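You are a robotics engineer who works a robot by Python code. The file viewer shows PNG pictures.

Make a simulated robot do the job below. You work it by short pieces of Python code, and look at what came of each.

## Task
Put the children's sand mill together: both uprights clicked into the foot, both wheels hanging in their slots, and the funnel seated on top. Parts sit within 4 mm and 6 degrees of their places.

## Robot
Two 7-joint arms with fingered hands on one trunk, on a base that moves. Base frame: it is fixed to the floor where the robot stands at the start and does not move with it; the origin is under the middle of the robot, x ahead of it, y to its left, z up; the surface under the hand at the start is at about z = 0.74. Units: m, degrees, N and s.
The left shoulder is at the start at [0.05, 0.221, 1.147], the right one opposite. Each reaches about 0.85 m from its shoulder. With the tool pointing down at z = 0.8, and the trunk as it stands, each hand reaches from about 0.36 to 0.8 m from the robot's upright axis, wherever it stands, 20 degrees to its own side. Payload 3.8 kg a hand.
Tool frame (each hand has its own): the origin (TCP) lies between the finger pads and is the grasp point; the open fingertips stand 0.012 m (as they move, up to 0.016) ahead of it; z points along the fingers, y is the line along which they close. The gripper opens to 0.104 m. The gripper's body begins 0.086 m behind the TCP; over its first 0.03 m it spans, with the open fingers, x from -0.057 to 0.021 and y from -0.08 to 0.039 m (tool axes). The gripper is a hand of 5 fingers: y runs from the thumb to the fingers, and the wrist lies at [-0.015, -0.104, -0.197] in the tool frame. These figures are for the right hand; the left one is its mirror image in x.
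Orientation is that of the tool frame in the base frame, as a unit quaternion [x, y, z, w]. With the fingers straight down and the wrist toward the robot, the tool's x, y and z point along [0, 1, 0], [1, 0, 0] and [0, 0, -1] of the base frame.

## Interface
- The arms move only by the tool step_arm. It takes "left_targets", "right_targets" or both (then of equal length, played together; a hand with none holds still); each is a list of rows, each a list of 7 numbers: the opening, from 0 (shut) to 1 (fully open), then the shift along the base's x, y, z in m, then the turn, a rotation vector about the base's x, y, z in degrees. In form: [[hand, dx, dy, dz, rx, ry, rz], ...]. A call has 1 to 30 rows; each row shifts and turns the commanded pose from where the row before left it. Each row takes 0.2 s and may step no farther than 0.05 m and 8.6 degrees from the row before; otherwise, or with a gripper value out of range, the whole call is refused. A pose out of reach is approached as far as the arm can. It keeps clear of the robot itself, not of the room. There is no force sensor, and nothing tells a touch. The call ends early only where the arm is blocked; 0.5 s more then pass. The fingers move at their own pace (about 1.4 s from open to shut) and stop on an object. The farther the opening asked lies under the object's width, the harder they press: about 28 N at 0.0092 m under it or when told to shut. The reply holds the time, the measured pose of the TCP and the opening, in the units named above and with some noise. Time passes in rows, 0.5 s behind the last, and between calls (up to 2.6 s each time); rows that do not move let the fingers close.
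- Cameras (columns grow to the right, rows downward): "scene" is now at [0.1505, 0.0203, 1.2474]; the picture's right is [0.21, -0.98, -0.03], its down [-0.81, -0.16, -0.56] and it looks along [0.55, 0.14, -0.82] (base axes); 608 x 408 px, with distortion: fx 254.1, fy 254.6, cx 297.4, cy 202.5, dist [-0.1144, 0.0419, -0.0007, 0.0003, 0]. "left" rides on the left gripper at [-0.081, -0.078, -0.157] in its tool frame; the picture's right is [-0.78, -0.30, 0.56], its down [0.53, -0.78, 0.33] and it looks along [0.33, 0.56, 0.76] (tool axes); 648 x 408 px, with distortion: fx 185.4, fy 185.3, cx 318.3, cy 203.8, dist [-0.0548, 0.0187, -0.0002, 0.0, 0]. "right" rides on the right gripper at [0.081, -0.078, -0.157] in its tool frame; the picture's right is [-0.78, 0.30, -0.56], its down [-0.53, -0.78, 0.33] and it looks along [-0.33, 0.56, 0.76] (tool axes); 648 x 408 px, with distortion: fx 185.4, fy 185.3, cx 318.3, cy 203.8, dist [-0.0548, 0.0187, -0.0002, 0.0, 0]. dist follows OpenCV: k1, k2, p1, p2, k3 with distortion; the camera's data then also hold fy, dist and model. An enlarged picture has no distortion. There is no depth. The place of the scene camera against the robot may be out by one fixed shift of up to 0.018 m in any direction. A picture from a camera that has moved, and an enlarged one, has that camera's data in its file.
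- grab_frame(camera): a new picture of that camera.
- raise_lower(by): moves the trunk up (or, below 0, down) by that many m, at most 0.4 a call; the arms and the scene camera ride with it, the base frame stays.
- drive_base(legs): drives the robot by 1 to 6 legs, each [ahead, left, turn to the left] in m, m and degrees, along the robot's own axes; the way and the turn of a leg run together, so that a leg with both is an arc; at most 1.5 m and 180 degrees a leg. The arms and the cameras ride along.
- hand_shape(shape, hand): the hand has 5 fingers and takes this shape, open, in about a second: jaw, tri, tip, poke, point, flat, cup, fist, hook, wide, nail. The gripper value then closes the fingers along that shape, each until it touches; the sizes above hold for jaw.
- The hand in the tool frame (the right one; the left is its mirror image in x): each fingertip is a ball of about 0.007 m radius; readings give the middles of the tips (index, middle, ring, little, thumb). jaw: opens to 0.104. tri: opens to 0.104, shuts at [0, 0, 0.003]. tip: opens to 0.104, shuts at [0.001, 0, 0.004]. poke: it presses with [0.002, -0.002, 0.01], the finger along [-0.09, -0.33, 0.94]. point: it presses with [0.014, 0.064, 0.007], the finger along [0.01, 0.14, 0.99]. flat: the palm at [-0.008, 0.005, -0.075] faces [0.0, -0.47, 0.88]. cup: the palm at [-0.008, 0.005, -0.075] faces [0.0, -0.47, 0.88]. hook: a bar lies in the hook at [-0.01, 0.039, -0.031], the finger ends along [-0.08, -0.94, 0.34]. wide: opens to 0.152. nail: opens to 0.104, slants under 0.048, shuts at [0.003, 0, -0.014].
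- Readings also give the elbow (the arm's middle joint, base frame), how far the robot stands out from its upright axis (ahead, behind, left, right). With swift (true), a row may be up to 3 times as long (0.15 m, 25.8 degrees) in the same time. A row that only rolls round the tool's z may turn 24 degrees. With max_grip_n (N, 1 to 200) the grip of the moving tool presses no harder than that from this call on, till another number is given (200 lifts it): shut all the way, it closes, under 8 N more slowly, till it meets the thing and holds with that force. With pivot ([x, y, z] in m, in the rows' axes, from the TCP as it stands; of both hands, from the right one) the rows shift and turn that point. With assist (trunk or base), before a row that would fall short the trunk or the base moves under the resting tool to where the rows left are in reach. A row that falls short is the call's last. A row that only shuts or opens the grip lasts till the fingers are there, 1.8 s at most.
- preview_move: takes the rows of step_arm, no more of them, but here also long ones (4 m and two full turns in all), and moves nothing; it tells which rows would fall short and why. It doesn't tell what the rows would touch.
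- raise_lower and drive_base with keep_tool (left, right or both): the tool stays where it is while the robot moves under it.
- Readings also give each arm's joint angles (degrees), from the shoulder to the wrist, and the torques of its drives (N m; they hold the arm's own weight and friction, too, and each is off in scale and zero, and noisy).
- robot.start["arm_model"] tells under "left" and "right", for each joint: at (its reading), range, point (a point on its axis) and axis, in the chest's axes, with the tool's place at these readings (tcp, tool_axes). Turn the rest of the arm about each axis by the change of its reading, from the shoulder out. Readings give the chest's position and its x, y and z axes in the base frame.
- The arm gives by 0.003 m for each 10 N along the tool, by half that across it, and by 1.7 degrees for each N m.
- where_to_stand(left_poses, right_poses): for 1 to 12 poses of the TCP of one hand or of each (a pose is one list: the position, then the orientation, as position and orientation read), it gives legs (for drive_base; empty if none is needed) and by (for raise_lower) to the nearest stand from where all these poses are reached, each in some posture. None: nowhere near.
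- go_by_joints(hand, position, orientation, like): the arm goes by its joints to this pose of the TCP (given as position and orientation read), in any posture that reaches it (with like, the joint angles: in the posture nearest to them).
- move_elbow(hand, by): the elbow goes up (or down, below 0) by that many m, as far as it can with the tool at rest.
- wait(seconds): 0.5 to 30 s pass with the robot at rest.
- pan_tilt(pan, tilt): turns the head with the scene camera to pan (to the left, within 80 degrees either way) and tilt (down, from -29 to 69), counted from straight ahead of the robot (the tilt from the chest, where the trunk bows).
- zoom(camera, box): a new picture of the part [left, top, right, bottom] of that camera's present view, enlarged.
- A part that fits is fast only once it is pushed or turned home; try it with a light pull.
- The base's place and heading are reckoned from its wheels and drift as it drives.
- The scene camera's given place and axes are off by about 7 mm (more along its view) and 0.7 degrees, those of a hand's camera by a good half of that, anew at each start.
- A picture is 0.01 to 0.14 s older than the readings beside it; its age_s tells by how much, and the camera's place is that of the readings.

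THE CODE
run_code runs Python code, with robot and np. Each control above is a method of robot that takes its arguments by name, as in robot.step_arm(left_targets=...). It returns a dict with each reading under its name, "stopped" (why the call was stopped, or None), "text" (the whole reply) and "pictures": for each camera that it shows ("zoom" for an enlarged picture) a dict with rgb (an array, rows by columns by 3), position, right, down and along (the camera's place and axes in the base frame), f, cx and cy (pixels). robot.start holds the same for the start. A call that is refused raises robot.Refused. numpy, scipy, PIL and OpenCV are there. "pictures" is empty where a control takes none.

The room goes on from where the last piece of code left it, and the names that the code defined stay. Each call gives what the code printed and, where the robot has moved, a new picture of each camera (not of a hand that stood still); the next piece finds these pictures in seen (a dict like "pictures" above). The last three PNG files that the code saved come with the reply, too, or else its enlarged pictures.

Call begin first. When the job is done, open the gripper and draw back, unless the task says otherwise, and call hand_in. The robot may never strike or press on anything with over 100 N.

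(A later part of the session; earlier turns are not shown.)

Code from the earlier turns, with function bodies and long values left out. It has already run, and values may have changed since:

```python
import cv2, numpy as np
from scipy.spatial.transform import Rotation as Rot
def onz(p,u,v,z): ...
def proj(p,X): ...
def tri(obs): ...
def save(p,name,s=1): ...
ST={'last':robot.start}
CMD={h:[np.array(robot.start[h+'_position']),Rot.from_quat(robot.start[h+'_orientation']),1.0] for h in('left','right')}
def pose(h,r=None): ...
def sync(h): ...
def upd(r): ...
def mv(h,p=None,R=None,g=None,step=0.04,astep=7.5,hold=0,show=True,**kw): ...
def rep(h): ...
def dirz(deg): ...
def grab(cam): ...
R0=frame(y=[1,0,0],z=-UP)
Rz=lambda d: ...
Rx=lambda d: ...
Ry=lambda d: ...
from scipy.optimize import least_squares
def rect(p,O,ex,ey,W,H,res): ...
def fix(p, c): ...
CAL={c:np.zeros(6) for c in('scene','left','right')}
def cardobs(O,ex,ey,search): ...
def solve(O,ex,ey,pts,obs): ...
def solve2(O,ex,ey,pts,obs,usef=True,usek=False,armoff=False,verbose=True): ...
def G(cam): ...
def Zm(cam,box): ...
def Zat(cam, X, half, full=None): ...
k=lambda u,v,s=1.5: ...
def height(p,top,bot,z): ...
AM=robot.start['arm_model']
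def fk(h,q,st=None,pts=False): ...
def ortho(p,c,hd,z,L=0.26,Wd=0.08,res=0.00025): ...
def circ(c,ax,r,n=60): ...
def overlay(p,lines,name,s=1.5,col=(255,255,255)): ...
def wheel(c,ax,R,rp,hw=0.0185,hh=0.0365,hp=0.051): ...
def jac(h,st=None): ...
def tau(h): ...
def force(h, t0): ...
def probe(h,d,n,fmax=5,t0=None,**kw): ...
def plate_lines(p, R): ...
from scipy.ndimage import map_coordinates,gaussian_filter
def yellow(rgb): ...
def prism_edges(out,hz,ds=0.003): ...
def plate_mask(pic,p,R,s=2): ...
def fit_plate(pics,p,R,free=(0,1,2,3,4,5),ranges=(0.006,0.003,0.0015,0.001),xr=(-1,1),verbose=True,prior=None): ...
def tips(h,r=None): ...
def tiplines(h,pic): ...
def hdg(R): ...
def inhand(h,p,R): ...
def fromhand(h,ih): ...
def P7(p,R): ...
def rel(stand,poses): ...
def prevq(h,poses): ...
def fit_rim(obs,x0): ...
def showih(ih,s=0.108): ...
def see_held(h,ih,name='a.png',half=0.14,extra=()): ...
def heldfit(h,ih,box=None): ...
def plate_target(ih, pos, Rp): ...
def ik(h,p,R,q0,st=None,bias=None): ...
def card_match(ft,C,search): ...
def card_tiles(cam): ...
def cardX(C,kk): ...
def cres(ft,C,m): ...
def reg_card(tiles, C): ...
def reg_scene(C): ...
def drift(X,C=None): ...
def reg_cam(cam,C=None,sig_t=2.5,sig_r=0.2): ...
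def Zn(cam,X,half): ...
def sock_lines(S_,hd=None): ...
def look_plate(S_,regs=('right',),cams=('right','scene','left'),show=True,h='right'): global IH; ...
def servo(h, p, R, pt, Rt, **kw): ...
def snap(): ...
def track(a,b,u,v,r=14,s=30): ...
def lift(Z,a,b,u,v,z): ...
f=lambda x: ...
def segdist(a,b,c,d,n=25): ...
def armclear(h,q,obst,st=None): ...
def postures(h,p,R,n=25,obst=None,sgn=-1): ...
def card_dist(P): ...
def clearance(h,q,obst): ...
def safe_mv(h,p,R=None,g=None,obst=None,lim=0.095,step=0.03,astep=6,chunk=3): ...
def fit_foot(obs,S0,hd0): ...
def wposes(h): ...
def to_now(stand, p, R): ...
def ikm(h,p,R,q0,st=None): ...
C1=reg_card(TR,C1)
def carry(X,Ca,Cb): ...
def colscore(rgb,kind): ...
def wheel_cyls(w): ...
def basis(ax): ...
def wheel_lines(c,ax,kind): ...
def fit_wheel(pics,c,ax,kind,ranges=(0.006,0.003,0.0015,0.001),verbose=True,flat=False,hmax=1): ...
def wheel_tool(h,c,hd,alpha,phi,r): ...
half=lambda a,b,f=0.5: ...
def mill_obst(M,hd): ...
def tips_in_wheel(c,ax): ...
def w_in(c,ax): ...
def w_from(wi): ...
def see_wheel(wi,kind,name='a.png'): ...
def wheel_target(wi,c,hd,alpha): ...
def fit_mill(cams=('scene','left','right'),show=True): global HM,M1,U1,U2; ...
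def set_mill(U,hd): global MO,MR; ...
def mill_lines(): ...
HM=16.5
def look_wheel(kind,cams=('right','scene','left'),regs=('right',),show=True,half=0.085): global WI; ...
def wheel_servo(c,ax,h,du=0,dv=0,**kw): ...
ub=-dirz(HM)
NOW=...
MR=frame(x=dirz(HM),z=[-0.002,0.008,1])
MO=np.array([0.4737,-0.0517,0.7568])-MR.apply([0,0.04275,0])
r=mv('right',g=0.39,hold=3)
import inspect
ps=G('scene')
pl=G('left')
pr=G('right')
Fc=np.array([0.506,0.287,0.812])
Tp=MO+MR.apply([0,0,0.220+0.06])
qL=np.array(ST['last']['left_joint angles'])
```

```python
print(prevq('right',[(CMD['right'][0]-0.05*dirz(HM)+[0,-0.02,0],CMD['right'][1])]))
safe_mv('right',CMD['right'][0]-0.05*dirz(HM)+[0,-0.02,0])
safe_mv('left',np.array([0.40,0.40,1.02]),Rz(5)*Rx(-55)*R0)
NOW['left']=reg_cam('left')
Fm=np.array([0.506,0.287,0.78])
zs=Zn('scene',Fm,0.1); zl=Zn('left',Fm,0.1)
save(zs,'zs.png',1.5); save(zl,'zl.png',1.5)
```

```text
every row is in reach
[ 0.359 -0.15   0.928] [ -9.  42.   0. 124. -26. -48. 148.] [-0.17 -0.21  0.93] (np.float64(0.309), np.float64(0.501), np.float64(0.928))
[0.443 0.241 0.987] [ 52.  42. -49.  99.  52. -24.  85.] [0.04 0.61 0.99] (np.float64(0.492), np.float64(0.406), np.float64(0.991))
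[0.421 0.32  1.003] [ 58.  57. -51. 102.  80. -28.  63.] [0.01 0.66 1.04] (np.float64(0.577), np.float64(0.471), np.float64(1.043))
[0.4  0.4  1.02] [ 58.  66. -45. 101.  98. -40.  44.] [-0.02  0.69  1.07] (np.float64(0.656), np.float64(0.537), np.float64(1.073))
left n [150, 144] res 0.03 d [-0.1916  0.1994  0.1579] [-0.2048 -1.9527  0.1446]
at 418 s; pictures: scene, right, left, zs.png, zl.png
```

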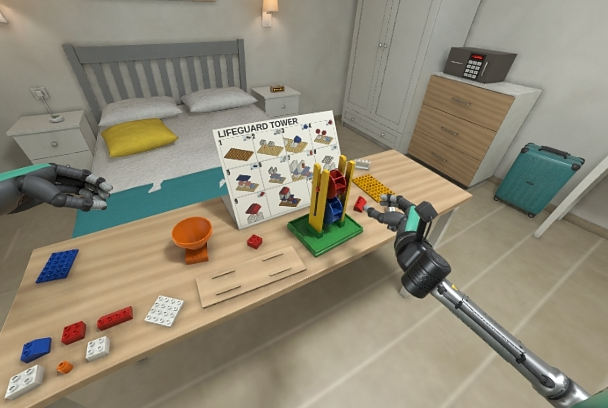

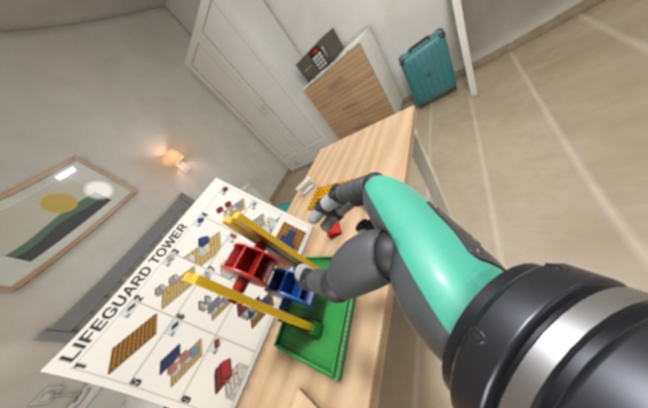

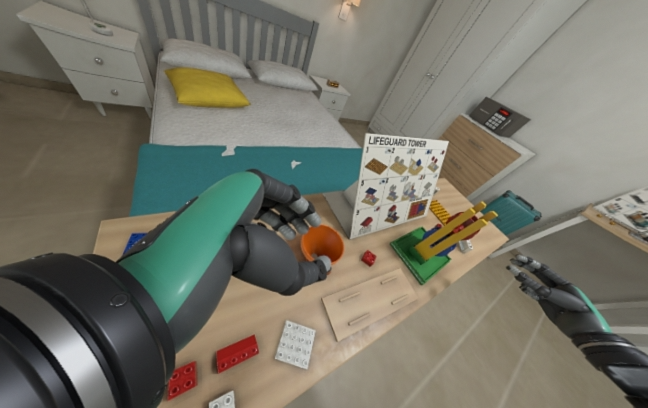

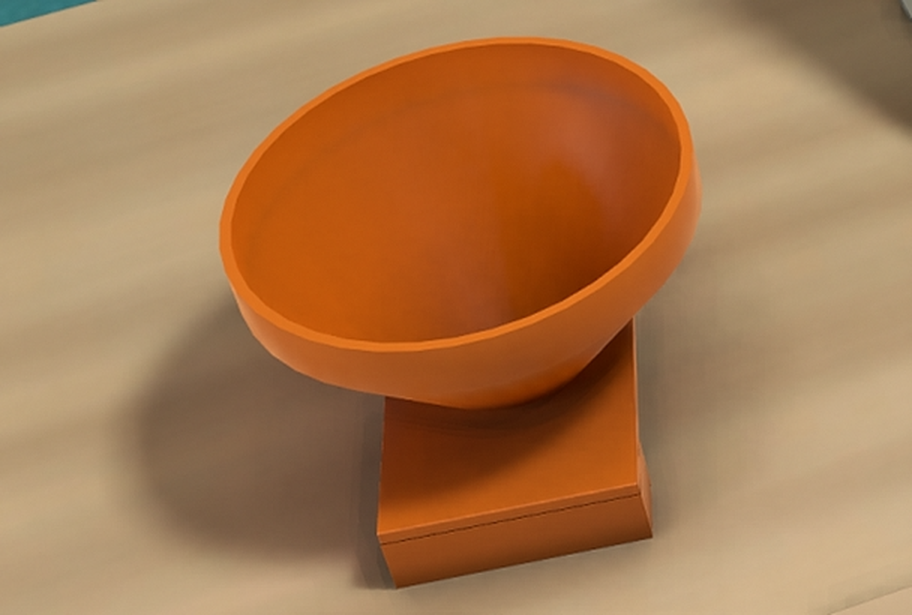

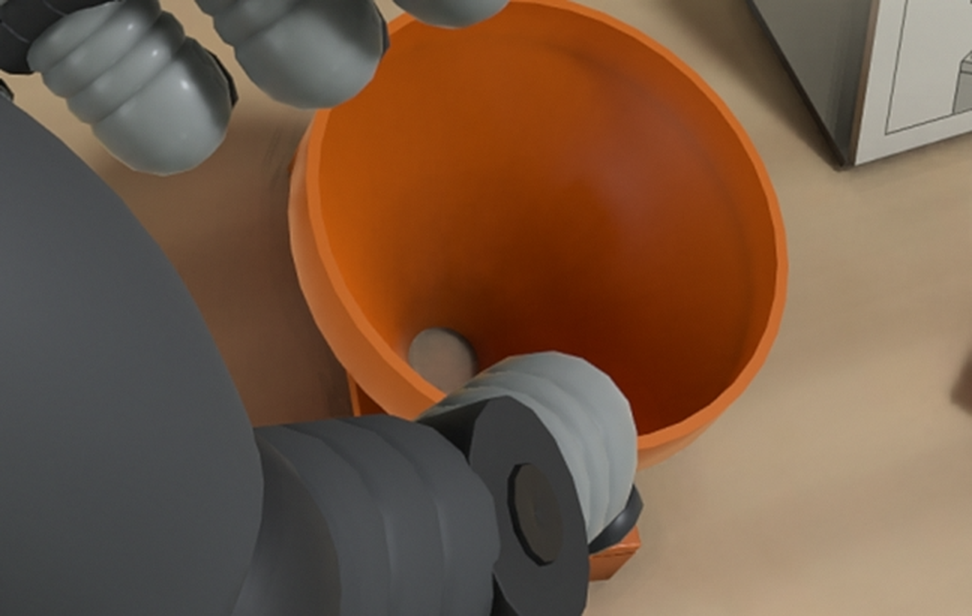

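```python
so=[(220,240),(250,165),(350,77),(520,38),(640,68),(693,160),(660,235),(540,322),(400,352),(270,325)]
lo=[(305,180),(330,80),(580,8),(720,95),(787,250),(765,355),(690,432),(370,365),(320,280)]
obs=[(zs,k(*p)) for p in so]+[(zl,k(*p)) for p in lo]
xr=fit_rim(obs,[0.506,0.287,0.814,0.052])
for nm,p in dict(bl=(397,587),br=(652,538)).items(): print(nm,onz(zs,*k(*p),0.739))
a=onz(zs,*k(397,587),0.739);b=onz(zs,*k(652,538),0.739)
print(np.linalg.norm(a-b),np.degrees(np.arctan2(*(a-b)[1::-1])))
for z in (0.755,0.757,0.759,0.761):
    a=onz(zs,*k(378,536),z);b=onz(zs,*k(638,486),z);c=onz(zs,*k(633,320),z);d=onz(zs,*k(385,400),z)
    print(z,a,b,np.linalg.norm(a-b),np.degrees(np.arctan2(*(a-b)[1::-1])),np.degrees(np.arctan2(*(c-b)[1::-1])),np.degrees(np.arctan2(*(d-a)[1::-1])))
print(tri([(zs,*k(638,486)),(zl,*k(641,541))]),tri([(zs,*k(652,538)),(zl,*k(606,580))]))
```

```text
rim [0.5078 0.2846 0.8156 0.0519] [-0.6 -1.6  0.4  0.1 -0.   0.  -0.5 -0.7 -0.9 -0.1 -0.4 -0.2 -0.6  1.2  0.6 -0.3 -0.2  2.4  1.2]
bl [0.4586 0.3135 0.739 ]
br [0.4576 0.2565 0.739 ]
0.056965693875712854 88.96428338917217
0.755 [0.4611 0.3142 0.755 ] [0.4604 0.2569 0.755 ] 0.05728579315813981 89.34509036529195 -0.8191977373845462 -0.5243627075201025
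0.757 [0.4593 0.3137 0.757 ] [0.4586 0.2567 0.757 ] 0.05707198921424558 89.34509036529187 -0.8191977373845113 -0.5243627075202436
0.759 [0.4575 0.3132 0.759 ] [0.4569 0.2564 0.759 ] 0.056858185270351295 89.34509036529185 -0.8191977373844754 -0.524362707520158
0.761 [0.4557 0.3128 0.761 ] [0.4551 0.2561 0.761 ] 0.05664438132645695 89.34509036529195 -0.8191977373845568 -0.5243627075202223
(array([0.4568, 0.256 , 0.7598]), [0.0005, 0.0005]) (array([0.456 , 0.2564, 0.7406]), [0.0002, 0.0002])
at 418 s; pictures: none, as the robot has not moved
```

```python
Cold=C1; FC=np.array([0.508,0.2846,0.815]); FH=-0.7
r=upd(robot.drive_base(legs=[[0.0,-0.10,0],[0.08,-0.10,0]])); print(r['stopped'], r['robot x, y, heading'])
r=upd(robot.raise_lower(by=0.08)); print(r['stopped'], r['chest position'])
r=upd(robot.pan_tilt(pan=5,tilt=36))
sync('left');sync('right');rep('left');rep('right')
C1=reg_card([fix(t,CAL[c]) for c in ('left','right') for t in card_tiles(c)],C1)
print(carry(FC,Cold,C1),carry(MO,Cold,C1))
```

```text
None [-0.1013, 0.009, 0.6]
None [-0.1116, 0.0058, 1.232]
left p [0.4842 0.207  1.1014] err mm [0. 0. 0.] rot err [0. 0. 0.] w 0.03 q [42.9, 52.3, -25.4, 95.5, 86.3, -52.2, 41.2] t 423.2
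right p [ 0.4424 -0.3441  1.0064] err mm [0. 0. 0.] rot err [0. 0. 0.] w 0.0397 q [-2.4, -1.8, 16.4, 119.8, -8.5, -34.6, 88.9] t 423.2
card n [128, 125, 67, 66] res [np.float64(0.24), np.float64(0.22), np.float64(0.99), np.float64(1.15)] shift [ 3.5566 -1.336  -2.604 ] yaw -0.23607969685689814
[0.5106 0.2834 0.8111] [ 0.4884 -0.0939  0.7532]
at 423 s; pictures: scene, right, left, 1244_zoom.png, 1246_zoom.png, 1247_zoom.png
```

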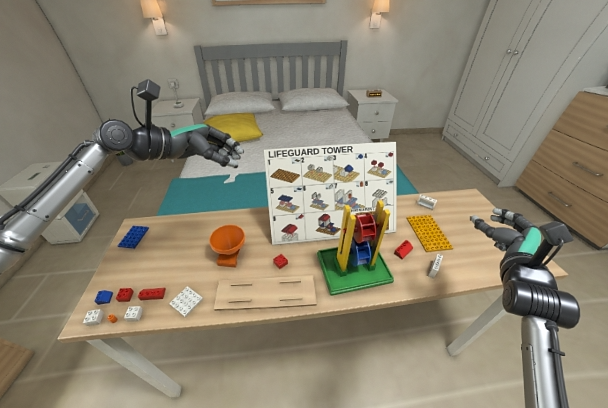

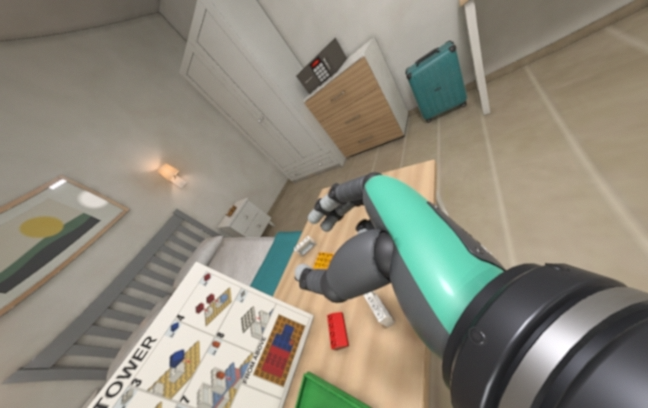

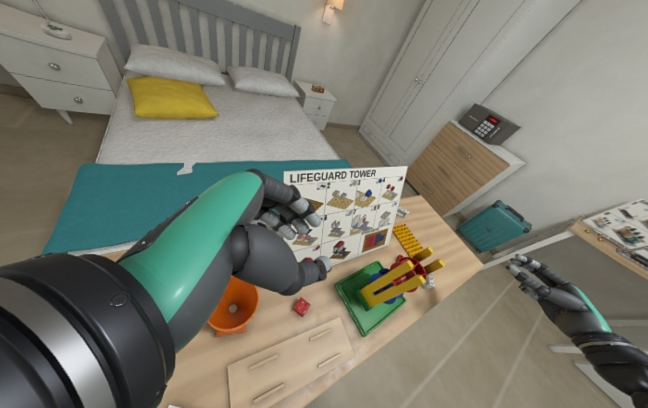

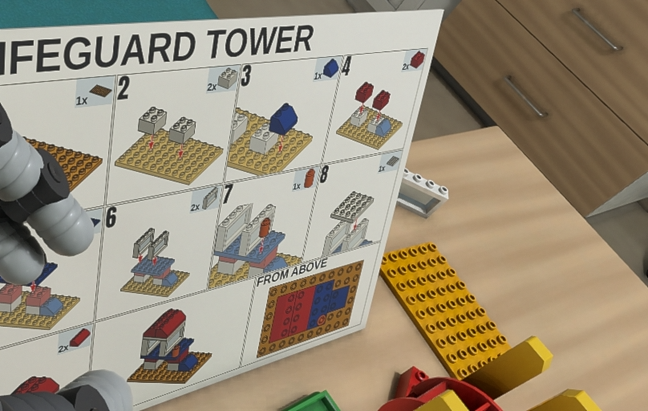

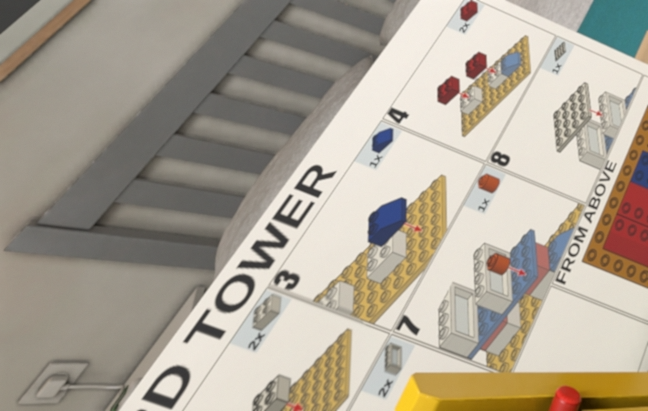

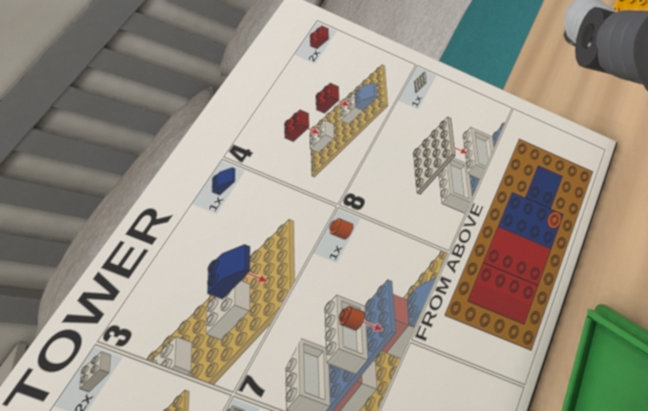

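```python
C1=(C1[0]+[0,0,0.003],C1[1],C1[2])
FC=carry(FC,Cold,C1); MOold=MO.copy(); MO=carry(MO,Cold,C1); print(FC,MO)
r=upd(robot.hand_shape(shape='wide',hand='left')); print(r['left_fingertips'],r['left_gripper_width']); CMD['left'][2]=1.0
HG=5
Rg=Rz(HG)*R0
print(prevq('left',[(np.array([FC[0],FC[1],1.02]),Rg),(FC+[0,0,0.07],Rg),(FC,Rg)]))
safe_mv('left',np.array([FC[0],FC[1],1.0]),Rg)
safe_mv('left',FC+[0,0,0.07],Rg)
r=mv('left',g=0.7,hold=3); print(r['left_fingertips'],r['left_gripper_width'])
```

```text
[0.5106 0.2834 0.8141] [ 0.4884 -0.0939  0.7562]
[[-0.0056, 0.0811, -0.0129], [0.0107, 0.0792, -0.0112], [0.0268, 0.0781, -0.0126], [0.0458, 0.0713, -0.0311], [0.0012, -0.0809, -0.0128]] 0.1473
every row is in reach
[0.492 0.23  1.071] [ 50.  53. -32.  94.  75. -60.  41.] [0.08 0.45 1.12] (np.float64(0.479), np.float64(0.402), np.float64(1.115))
[0.5   0.253 1.041] [ 55.  51. -39.  92.  63. -67.  39.] [0.09 0.45 1.13] (np.float64(0.458), np.float64(0.386), np.float64(1.125))
[0.508 0.276 1.01 ] [ 60.  48. -46.  90.  50. -72.  37.] [0.11 0.43 1.13] (np.float64(0.424), np.float64(0.362), np.float64(1.129))
[0.511 0.283 1.   ] [ 61.  47. -49.  89.  46. -74.  36.] [0.11 0.43 1.13] (np.float64(0.411), np.float64(0.354), np.float64(1.129))
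[0.511 0.283 0.913] [ 53.  45. -51.  84.  41. -64.  37.] [0.1  0.42 1.1 ] (np.float64(0.371), np.float64(0.312), np.float64(1.1))
[0.511 0.283 0.884] [ 52.  44. -53.  82.  39. -60.  38.] [0.1  0.42 1.09] (np.float64(0.362), np.float64(0.299), np.float64(1.083))
left p [0.5091 0.2835 0.8858] err mm [-1.5  0.1  1.7] rot err [-0.   -0.    0.11] w 0.1068 q [51.8, 44.5, -52.9, 82.3, 39.3, -60.2, 38.3] t 432.2
[[-0.0063, 0.0607, 0.0029], [0.0113, 0.0592, 0.003], [0.0269, 0.0609, -0.0003], [0.0439, 0.0587, -0.02], [0.0005, -0.0613, 0.0005]] 0.1068
at 432 s; pictures: scene, left
```

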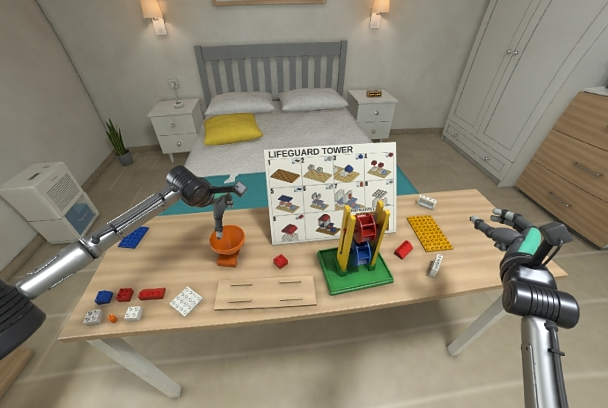

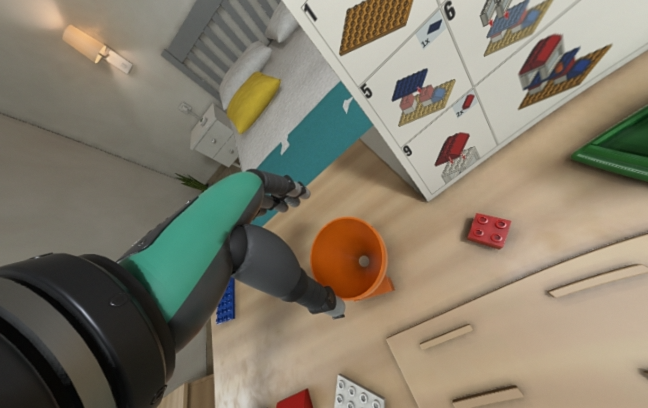

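```python
import cv2
FP=dict(r=0.052,H=0.076,band=0.012,rb=0.011,zb=0.020,L=0.051,W=0.0285,t=0.003,cap=0.0165)
def box(x0,x1,y0,y1,z0,z1):
    V=np.array([[x,y,z] for x in(x0,x1) for y in(y0,y1) for z in(z0,z1)])
    E=[(V[i],V[j]) for i in range(8) for j in range(i+1,8) if bin(i^j).count('1')==1];return V,E
def fun_parts(P=None):
    P=P or FP;t=np.linspace(0,2*np.pi,73);ci=lambda r,z:np.c_[r*np.cos(t),r*np.sin(t),np.full(len(t),z)]
    cs=[ci(P['r'],P['H']),ci(P['r'],P['H']-P['band']),ci(P['rb'],P['zb'])]
    bs=[box(-P['L'],P['L'],-P['W'],P['W'],P['zb']-P['t'],P['zb']),box(P['L']-P['cap'],P['L'],-P['W'],P['W'],0,P['zb']),box(-P['L'],-P['L']+P['cap'],-P['W'],P['W'],0,P['zb'])]
    return cs,bs
def fun_lines(p,R,P=None):
    cs,bs=fun_parts(P);L=cs[:2]+[np.linspace(a,b,4) for V,E in bs for a,b in E]
    return [R.apply(l)+p for l in L]
def fun_samples(P=None):
    cs,bs=fun_parts(P);X=[];T=[]
    for c in cs[:2]: X.append(c[:-1]);T.append(np.c_[-c[:-1,1],c[:-1,0],0*c[:-1,0]]/np.linalg.norm(c[0,:2]))
    P0=FP;c0,b0=fun_parts(P0)
    for (V,E),(V0,E0) in zip(bs,b0):
        for (a,b),(a0,b0_) in zip(E,E0):
            n=int(np.linalg.norm(b0_-a0)/0.002)
            if n<3: continue
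            f=(np.arange(1,n-1)+0.5)/n;X.append(a+f[:,None]*(b-a));T.append(np.tile((b-a)/np.linalg.norm(b-a),(len(f),1)))
    return np.vstack(X),np.vstack(T)
def fun_mask(q,p,R,P=None):
    H,W=q['rgb'].shape[:2];m=np.zeros((H*2,W*2),np.uint8);cs,bs=fun_parts(P)
    for V in [np.vstack(cs)]+[b[0] for b in bs]:
        uv=(proj(q,R.apply(V)+p)+0.5)*2-0.5;cv2.fillConvexPoly(m,np.round(cv2.convexHull(uv.astype(np.float32))*16).astype(np.int32),1,shift=4)
    return m
def fit_fun(pics,p,R,free=(0,1,2,3,4,5),ranges=(0.006,0.003,0.0015,0.001),keys=(),verbose=True):
    Y=[colscore(q['rgb'],'orange') for q in pics];p=np.array(p,float);free=list(free);P=dict(FP);nf=len(free)
    smp=lambda im,xy,o=1:map_coordinates(im,[xy[...,1],xy[...,0]],order=o,mode='nearest')
    for rg in ranges:
        M=[];E,T=fun_samples(P)
        for q,y in zip(pics,Y):
            H,W=y.shape;X=R.apply(E)+p;uv=proj(q,X);t=proj(q,X+R.apply(T)*1e-3)-uv;t/=np.linalg.norm(t,axis=1,keepdims=True)+1e-9;n=np.c_[t[:,1],-t[:,0]]
            m=fun_mask(q,p,R,P);a=smp(m,(uv+1.2*n+0.5)*2-0.5,0).astype(int);b=smp(m,(uv-1.2*n+0.5)*2-0.5,0).astype(int)
            ok=(a!=b)&(uv[:,0]>4)&(uv[:,0]<W-5)&(uv[:,1]>4)&(uv[:,1]<H-5);n=n*np.where(a>b,-1,1)[:,None]
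            sc=((X-q['position'])@q['along'])/q['f'];idx=[];tg=[]
            for i in np.where(ok)[0]:
                r=max(rg/sc[i],3);s=np.arange(-r-2,r+2.01,0.25);v=smp(y,uv[i]+s[:,None]*n[i]);g=v[:-12]-v[12:];j=np.argmax(g)
                if g[j]<0.35 or j==0 or j==len(g)-1: continue
                lo=max(0,j-6);hi=min(len(g),j+7);w=np.clip(g[lo:hi]-0.6*g[j],0,None);idx.append(i);tg.append(uv[i]+(w@s[6:-6][lo:hi]/w.sum())*n[i])
            idx=np.array(idx,int);M.append((q,idx,np.array(tg).reshape(-1,2),n[idx],sc[idx]))
        def app(x):
            d=np.zeros(6);d[free]=x[:nf];P2=dict(P)
            for kk,v in zip(keys,x[nf:]): P2[kk]+=v
            return p+R.apply(d[:3]),R*Rot.from_rotvec(d[3:]),P2
        def f(x):
            p2,R2,P2=app(x);E2=fun_samples(P2)[0] if keys else E
            return np.r_[np.concatenate([((proj(q,R2.apply(E2[i])+p2)-tg)*n).sum(1)*sc*1000 for q,i,tg,n,sc in M if len(i)]),x[:nf]*5,x[nf:]*200]
        s=least_squares(f,np.zeros(nf+len(keys)),loss='cauchy',f_scale=max(0.3,rg*200),x_scale=[0.001 if i<3 else 0.01 for i in free]+[0.001]*len(keys));e=f(s.x)[:-len(s.x)];p,R,P=app(s.x)
    if verbose: print('fun n',[len(m[1]) for m in M],'med',np.median(np.abs(e)).round(2),'p',p,'hd',np.degrees(np.arctan2(*R.apply([1,0,0])[1::-1])).round(2),'z',R.apply([0,0,1]),{kk:round(P[kk],4) for kk in keys})
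    return p,R
reg_scene(C1); NOW['left']=reg_cam('left'); NOW.pop('scene',None)
Fp=np.array([FC[0],FC[1],0.739]);FR=Rz(FH)
zs=Zn('scene',Fp+[0,0,0.04],0.11); zl=Zn('left',Fp+[0,0,0.04],0.11); zl0=fix(zl,np.zeros(6)) if False else Zat('left',Fp+[0,0,0.04],0.11)
Fp,FR=fit_fun([zs,zl],Fp,FR,free=(0,1,2,5),keys=('r','H','band','L','W','zb'))
fit_fun([zl0],Fp,FR,free=(0,1,2,5))
overlay(zs,fun_lines(Fp,FR),'zs.png');overlay(zl,fun_lines(Fp,FR),'zl.png')
```

```text
scene n [121, 117] res 0.03 [-0.5528  0.3264 -0.0972] [-14.0199 -11.4907  -8.3676]
left n [41, 3] res 0.06 d [0.0076 0.0498 0.3323] [ 1.543  -4.8495 -1.4736]
fun n [149, 104] med 0.07 p [0.5098 0.2828 0.74  ] hd -0.68 z [0. 0. 1.] {'r': np.float64(0.0514), 'H': np.float64(0.0759), 'band': np.float64(0.0136), 'L': np.float64(0.0509), 'W': np.float64(0.0286), 'zb': np.float64(0.0196)}
fun n [100] med 0.1 p [0.5075 0.2873 0.736 ] hd -0.03 z [0. 0. 1.] {}
at 432 s; pictures: zs.png, zl.png
```

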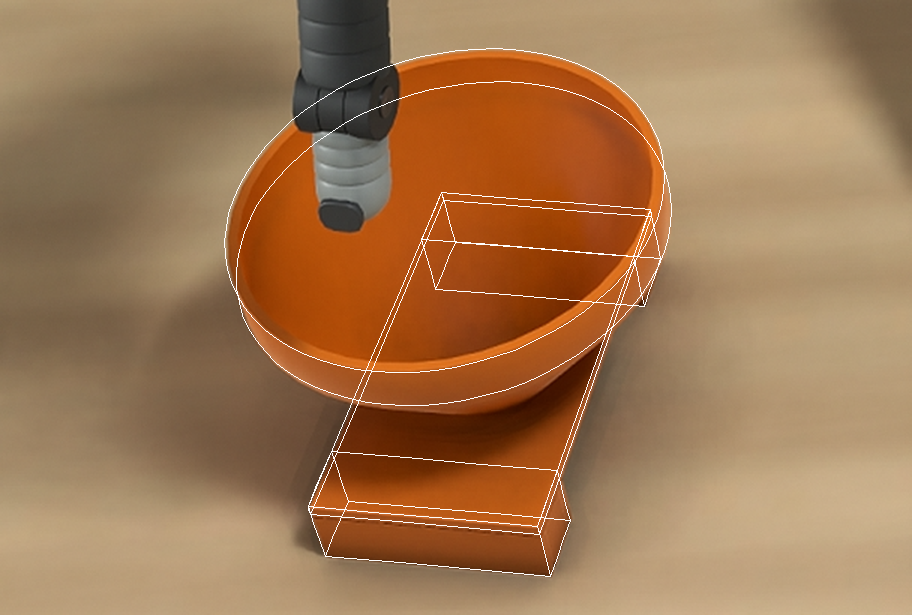

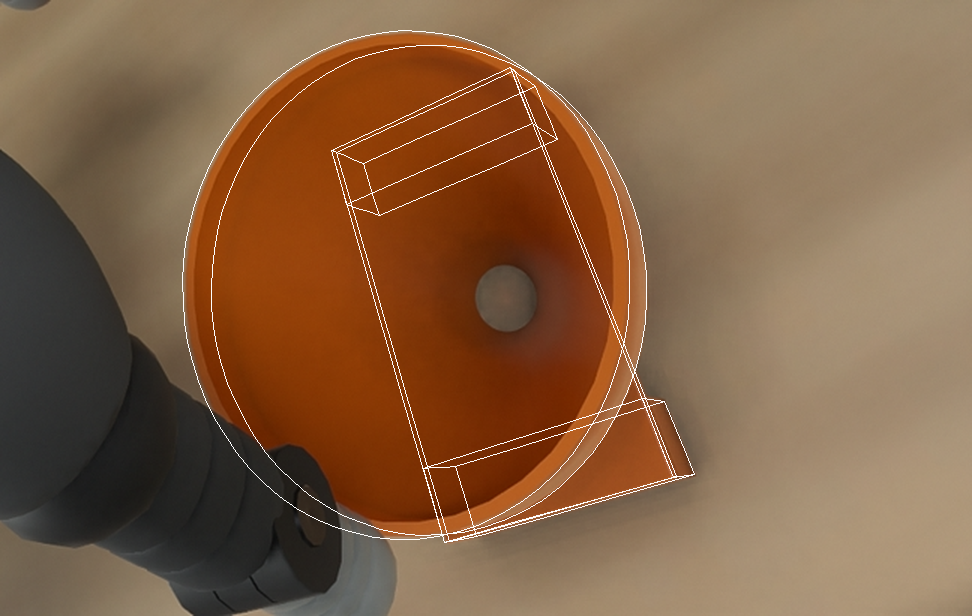

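```python
FP.update(r=0.0514,H=0.076,band=0.0136,L=0.051,W=0.0286,zb=0.020)
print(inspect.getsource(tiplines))
Gp=np.array([0.5095,0.2845,0.816])+Rg.apply([-0.004,0,0])
mv('left',Gp+[0,0,0.018],Rg,g=0.82,hold=2)
print(ST['last']['left_fingertips'])
zs=Zn('scene',Fp+[0,0,0.07],0.11); zl=Zat('left',Fp+[0,0,0.07],0.11)
overlay(zs,fun_lines(Fp,FR)[:2]+tiplines(zs,'left') if len(inspect.signature(tiplines).parameters)>1 else [],'zs.png')
pl_,Rl_=fit_fun([zl],Fp,FR,free=(0,1,2,5))
overlay(zl,fun_lines(pl_,Rl_)[:2]+tiplines(zl,'left'),'zl.png')
```

```text
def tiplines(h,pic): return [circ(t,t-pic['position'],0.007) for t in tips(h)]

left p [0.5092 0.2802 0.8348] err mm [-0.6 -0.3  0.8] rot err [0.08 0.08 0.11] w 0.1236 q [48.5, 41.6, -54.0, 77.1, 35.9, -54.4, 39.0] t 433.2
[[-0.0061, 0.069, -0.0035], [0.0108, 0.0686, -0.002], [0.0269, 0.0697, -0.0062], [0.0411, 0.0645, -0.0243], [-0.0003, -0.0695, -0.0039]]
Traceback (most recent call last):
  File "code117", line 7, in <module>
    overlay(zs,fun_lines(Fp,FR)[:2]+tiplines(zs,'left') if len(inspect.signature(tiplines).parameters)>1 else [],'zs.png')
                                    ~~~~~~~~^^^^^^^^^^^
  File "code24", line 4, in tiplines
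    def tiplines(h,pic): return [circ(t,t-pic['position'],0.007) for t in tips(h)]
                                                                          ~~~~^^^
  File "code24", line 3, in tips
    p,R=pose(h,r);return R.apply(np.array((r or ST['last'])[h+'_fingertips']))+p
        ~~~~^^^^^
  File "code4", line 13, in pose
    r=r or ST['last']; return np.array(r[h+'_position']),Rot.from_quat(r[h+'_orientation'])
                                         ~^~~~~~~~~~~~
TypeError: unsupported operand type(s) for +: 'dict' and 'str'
at 433 s; pictures: scene, left, 1273_zoom.png, 1275_zoom.png
```

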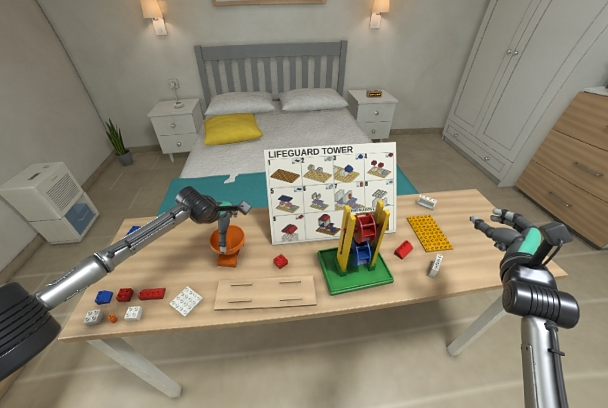

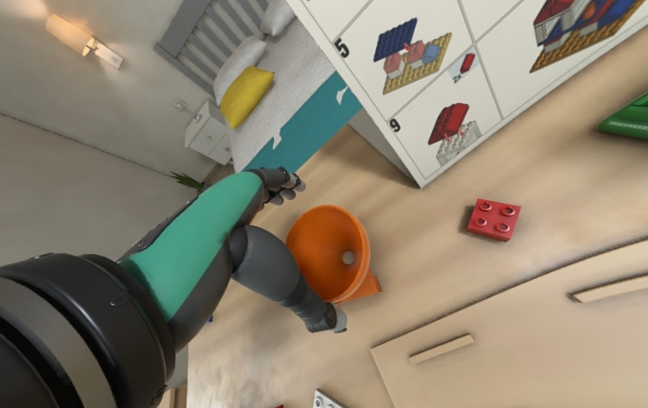

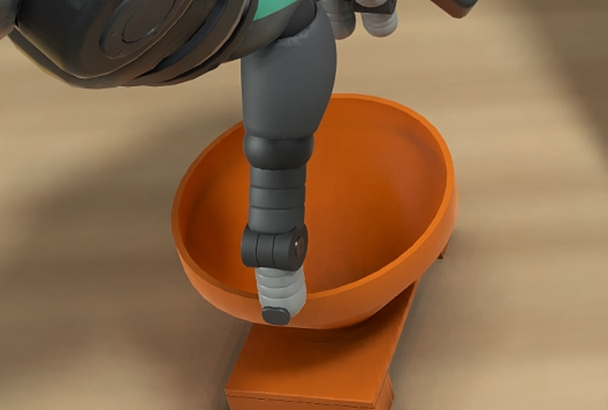

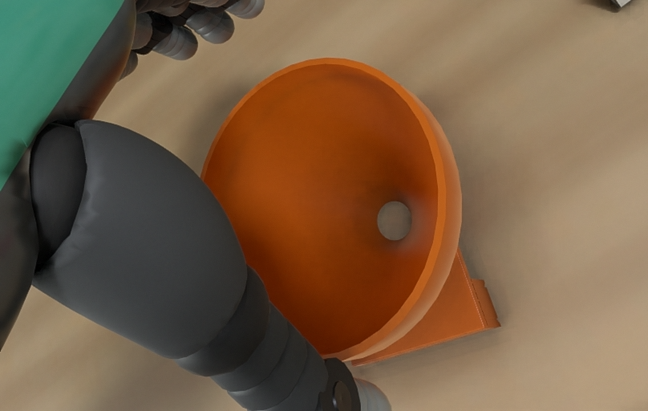

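```python
zs=Zn('scene',Fp+[0,0,0.09],0.12); zl=Zat('left',Fp+[0,0,0.085],0.125)
overlay(zs,fun_lines(Fp,FR)[:2]+tiplines('left',zs),'zs.png')
pl_,Rl_=fit_fun([zl],Fp,FR,free=(0,1,2,5))
overlay(zl,fun_lines(pl_,Rl_)[:2]+tiplines('left',zl),'zl.png')
print(tips('left'))
```

```text
fun n [97] med 0.09 p [0.5084 0.2883 0.7368] hd -0.44 z [0. 0. 1.] {}
[[0.5785 0.2803 0.8382]
 [0.5766 0.2971 0.8367]
 [0.5762 0.3132 0.8409]
 [0.5698 0.3268 0.8591]
 [0.44   0.2737 0.8388]]
at 433 s; pictures: zs.png, zl.png
```

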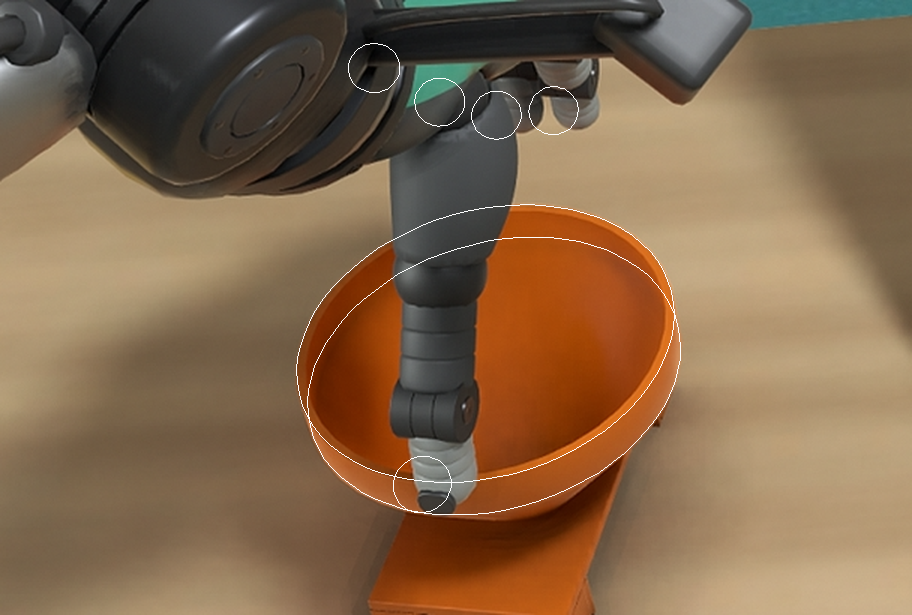

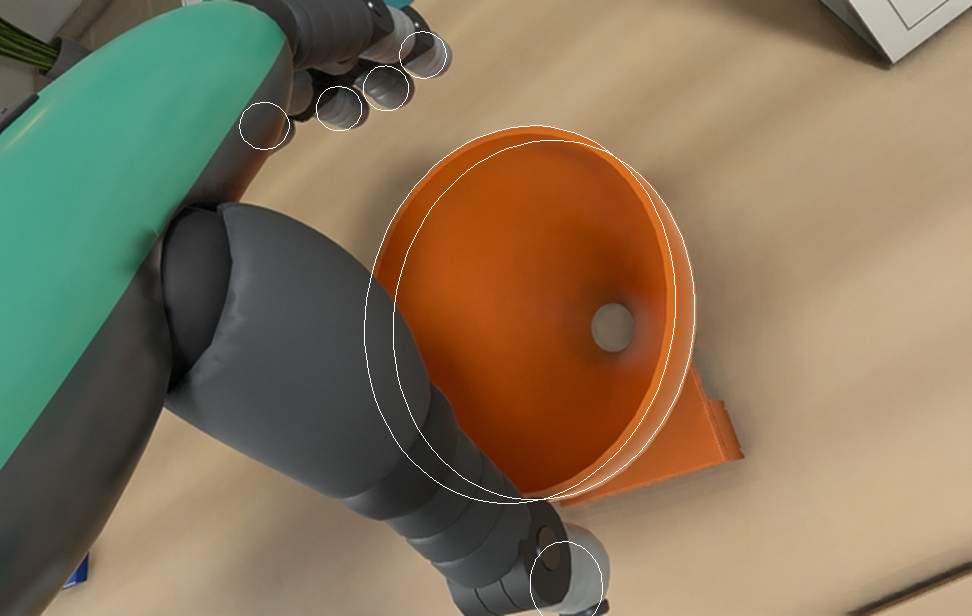

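```python
Gp=np.array([0.5088,0.2883,0.809])+Rg.apply([-0.004,0,0])
mv('left',Gp+[0,0,0.024],Rg)
t0=probe('left',[0,0,-0.008],3,fmax=5)
r=mv('left',g=0.72,hold=2,max_grip_n=14)
r=mv('left',g=0.62,hold=5,max_grip_n=14)
print(r['left_fingertips'],r['left_gripper_width'],force('left',t0))
zs=Zn('scene',Fp+[0,0,0.06],0.12); zl=Zat('left',Fp+[0,0,0.07],0.11)
fit_fun([zs],Fp,FR,free=(0,1,5))
overlay(zs,fun_lines(Fp,FR)[:2],'zs.png')
pl_,Rl_=fit_fun([zl],pl_,Rl_,free=(0,1,2,5))
overlay(zl,fun_lines(pl_,Rl_)[:2]+tiplines('left',zl),'zl.png')
```

```text
left p [0.5082 0.2823 0.8319] err mm [-0.9 -2.  -1.1] rot err [0.08 0.08 0.11] w 0.1236 q [48.3, 42.0, -53.8, 77.2, 36.2, -54.2, 38.7] t 433.9
cmd [0.5091 0.2843 0.825 ] err [-0.4 -1.6  1.5] rot [0.1 0.1 0.1] F [0. 0. 0.] w 0.1236
cmd [0.5091 0.2843 0.817 ] err [-1.1 -2.2  1.1] rot [0.1 0.1 0.1] F [-0.1 -0.2 -1.1] w 0.1236
cmd [0.5091 0.2843 0.809 ] err [-1.4 -0.8  2.1] rot [0.1 0.1 0.1] F [-2.3  0.1  1.7] w 0.1236
left p [0.5079 0.2833 0.8113] err mm [-1.2 -1.   2.3] rot err [0.   0.   0.11] w 0.1097 q [47.0, 40.3, -54.3, 74.0, 34.8, -51.2, 38.7] t 437.0
left p [0.5093 0.2833 0.8114] err mm [ 0.2 -1.   2.4] rot err [-0.01  0.32 -0.06] w 0.0974 q [47.2, 40.2, -54.3, 73.9, 35.1, -51.5, 38.5] t 438.9
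[[-0.0064, 0.0531, 0.0035], [0.0106, 0.0537, 0.0031], [0.027, 0.0518, 0.0], [0.0434, 0.0469, -0.0144], [-0.001, -0.06, 0.0011]] 0.0974 [-0.3716  0.2154 -1.4551]
fun n [150] med 0.1 p [0.5106 0.2836 0.74  ] hd -0.08 z [0. 0. 1.] {}
fun n [82] med 0.1 p [0.5093 0.2873 0.7373] hd -0.1 z [0. 0. 1.] {}
at 439 s; pictures: scene, left, zs.png, zl.png
```

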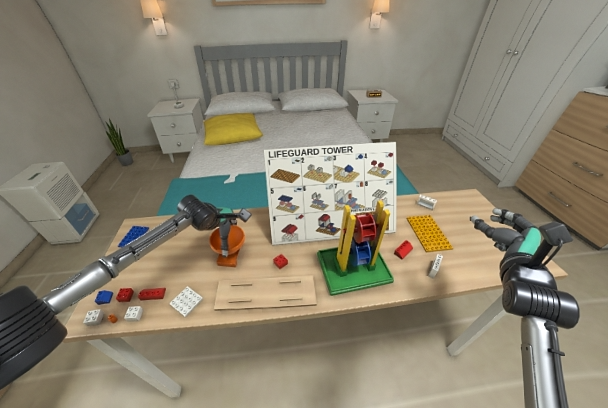

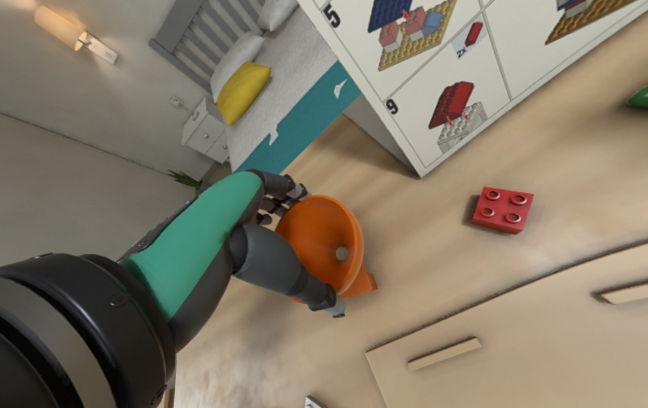

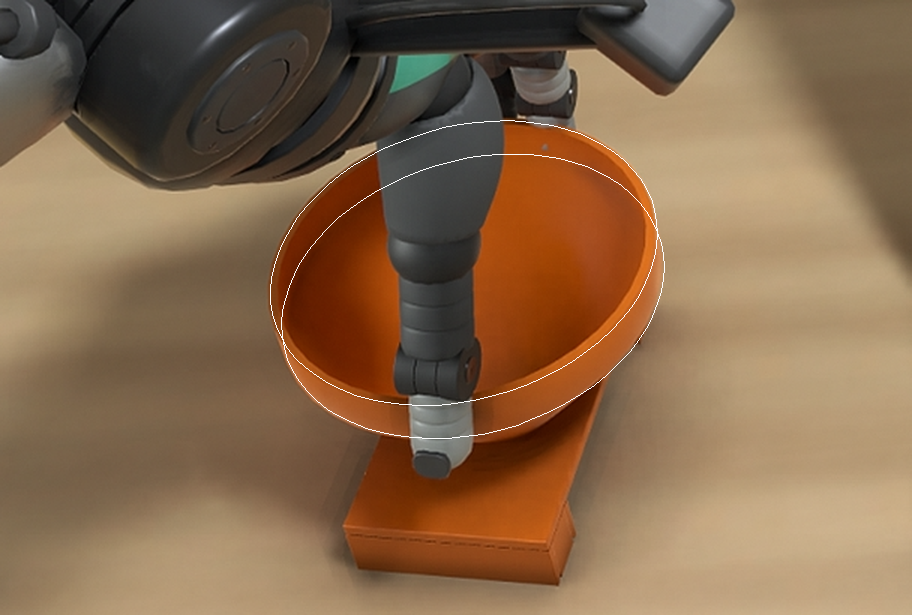

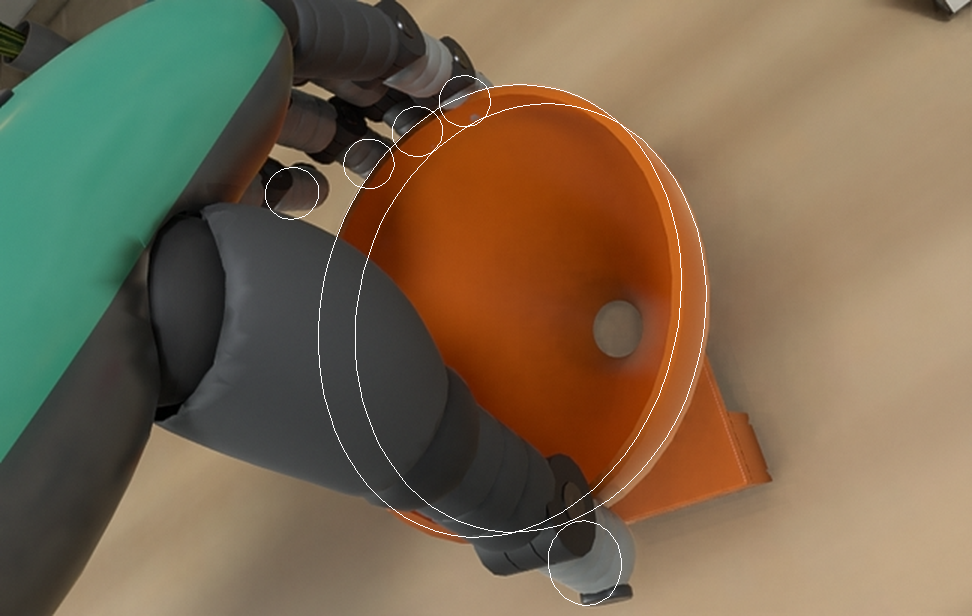

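```python
def inhand(p,R,h='left'):
    ph,Rh=pose(h);return Rh.inv().apply(p-ph),Rh.inv()*R
def fromhand(ih,h='left'):
    ph,Rh=pose(h);return ph+Rh.apply(ih[0]),Rh*ih[1]
IH0=inhand(pl_,Rl_);print(IH0[0])
t0=probe('left',[0,0,0.006],5,fmax=10)
mv('left',hold=3)
p,R=fromhand(IH0)
zs=Zn('scene',p+[0,0,0.05],0.12); zl=Zat('left',p+[0,0,0.07],0.11)
pl_,Rl_=fit_fun([zl],p,R);IH=inhand(pl_,Rl_);print(IH[0],(IH0[1].inv()*IH[1]).as_rotvec(degrees=True))
ps_,Rs_=fit_fun([zs],p+[0.001,-0.004,0.002],R)
overlay(zs,fun_lines(ps_,Rs_),'zs.png')
overlay(zl,fun_lines(pl_,Rl_)[:2]+tiplines('left',zl),'zl.png');print(ST['last']['left_fingertips'])
```

```text
[0.004  0.0007 0.0741]
cmd [0.5091 0.2843 0.815 ] err [-1.1 -1.7  3.3] rot [-0.1  0.1 -0.1] F [0. 0. 0.] w 0.0927
cmd [0.5091 0.2843 0.821 ] err [-1.8 -2.7  1.8] rot [-0.1  0.1 -0.1] F [0.5 0.3 0.4] w 0.0984
cmd [0.5091 0.2843 0.827 ] err [-1.7 -1.1  0.1] rot [-0.1  0.1 -0.1] F [-2.6  0.5  2.8] w 0.0973
cmd [0.5091 0.2843 0.833 ] err [-1.9 -1.   1.7] rot [-0.1  0.1 -0.1] F [-2.5  0.4  2.9] w 0.0973
cmd [0.5091 0.2843 0.839 ] err [-1.4 -1.8  1.4] rot [-0.1  0.1 -0.1] F [-1.6  0.4  2. ] w 0.0971
left p [0.5076 0.2826 0.8403] err mm [-1.5 -1.7  1.3] rot err [-0.08  0.08 -0.06] w 0.0971 q [48.2, 42.1, -53.1, 77.9, 36.2, -55.0, 38.4] t 443.4
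fun n [149] med 0.06 p [0.5128 0.2864 0.7625] hd -0.89 z [-0.0733  0.0378  0.9966] {}
[0.0035 0.0057 0.0778] [-2.0609 -3.9784 -0.87  ]
fun n [152] med 0.13 p [0.5158 0.2829 0.7646] hd -0.97 z [-0.0818  0.0343  0.9961] {}
[[-0.0059, 0.0522, 0.0023], [0.0113, 0.0532, 0.0041], [0.027, 0.0521, 0.0], [0.0434, 0.0469, -0.0144], [-0.0003, -0.0584, 0.002]]
at 443 s; pictures: scene, left, zs.png, zl.png
```

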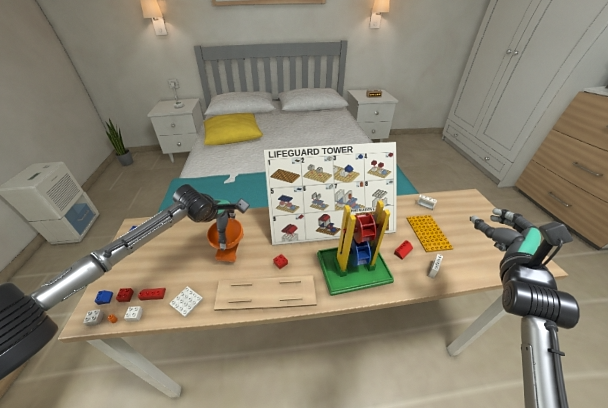

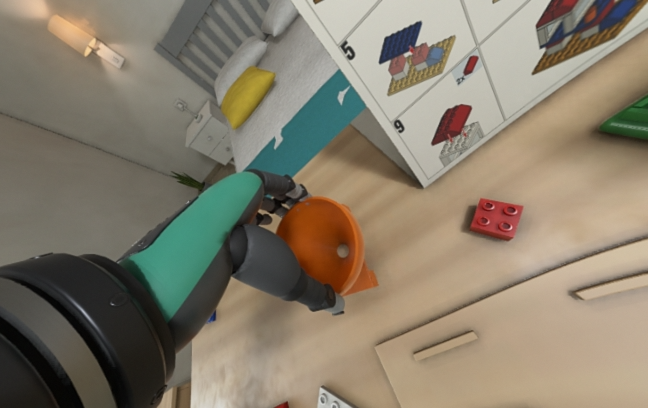

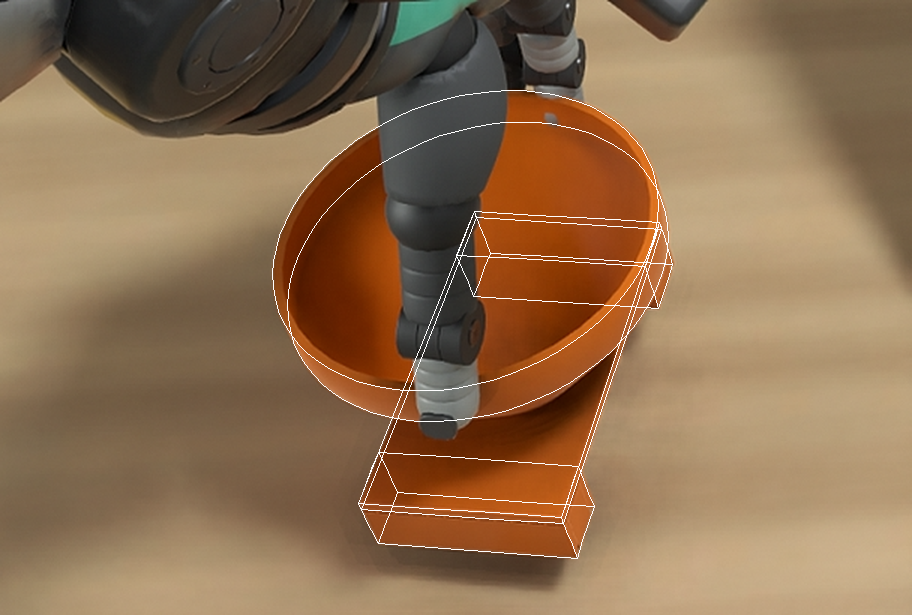

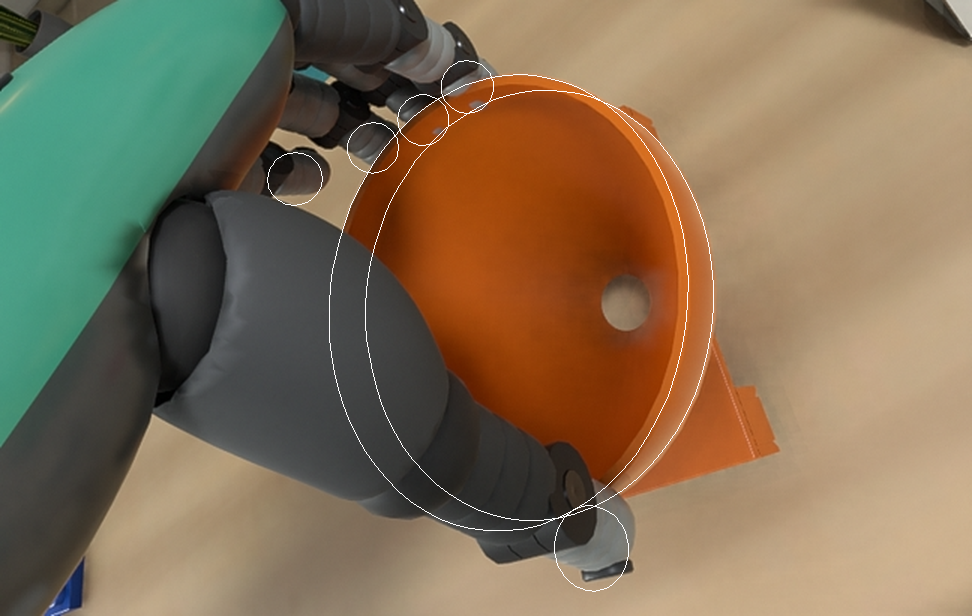

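```python
for i in range(5):
    r=upd(robot.wait(seconds=0.8))
    zl=Zat('left',pl_+[0,0,0.07],0.11)
    pl_,Rl_=fit_fun([zl],pl_,Rl_,verbose=False);IH=inhand(pl_,Rl_);print(r['left_gripper_width'],IH[0],(IH0[1].inv()*IH[1]).as_rotvec(degrees=True),r['left_fingertips'][4],r['left_fingertips'][0])
zr=Zat('left',tips('left')[4],0.04);save(zr,'t.png',1.5)
zr=Zn('scene',tips('left')[4],0.05);save(zr,'t2.png',1.5)
```

```text
0.0914 [0.0033 0.0053 0.0779] [-2.1951 -4.0161 -0.5088] [-0.0017, -0.0584, 0.0019] [-0.0059, 0.0522, 0.0023]
0.0968 [0.0035 0.0055 0.0781] [-2.0802 -4.1481 -0.5496] [-0.0002, -0.0587, 0.0023] [-0.0059, 0.0522, 0.0023]
0.0983 [0.0049 0.0048 0.0785] [-1.2097 -3.8888 -0.7368] [-0.0002, -0.0587, 0.0023] [-0.0058, 0.0514, 0.0035]
0.0911 [0.0049 0.0054 0.0787] [-1.2474 -4.3071 -0.6408] [-0.0003, -0.0537, 0.003] [-0.0046, 0.0486, 0.0047]
0.0948 [0.014  0.0139 0.1156] [ 2.3181 -5.5813  0.318 ] [0.0, -0.0544, 0.0028] [-0.0063, 0.0534, 0.0039]
at 447 s; pictures: scene, t.png, t2.png
```

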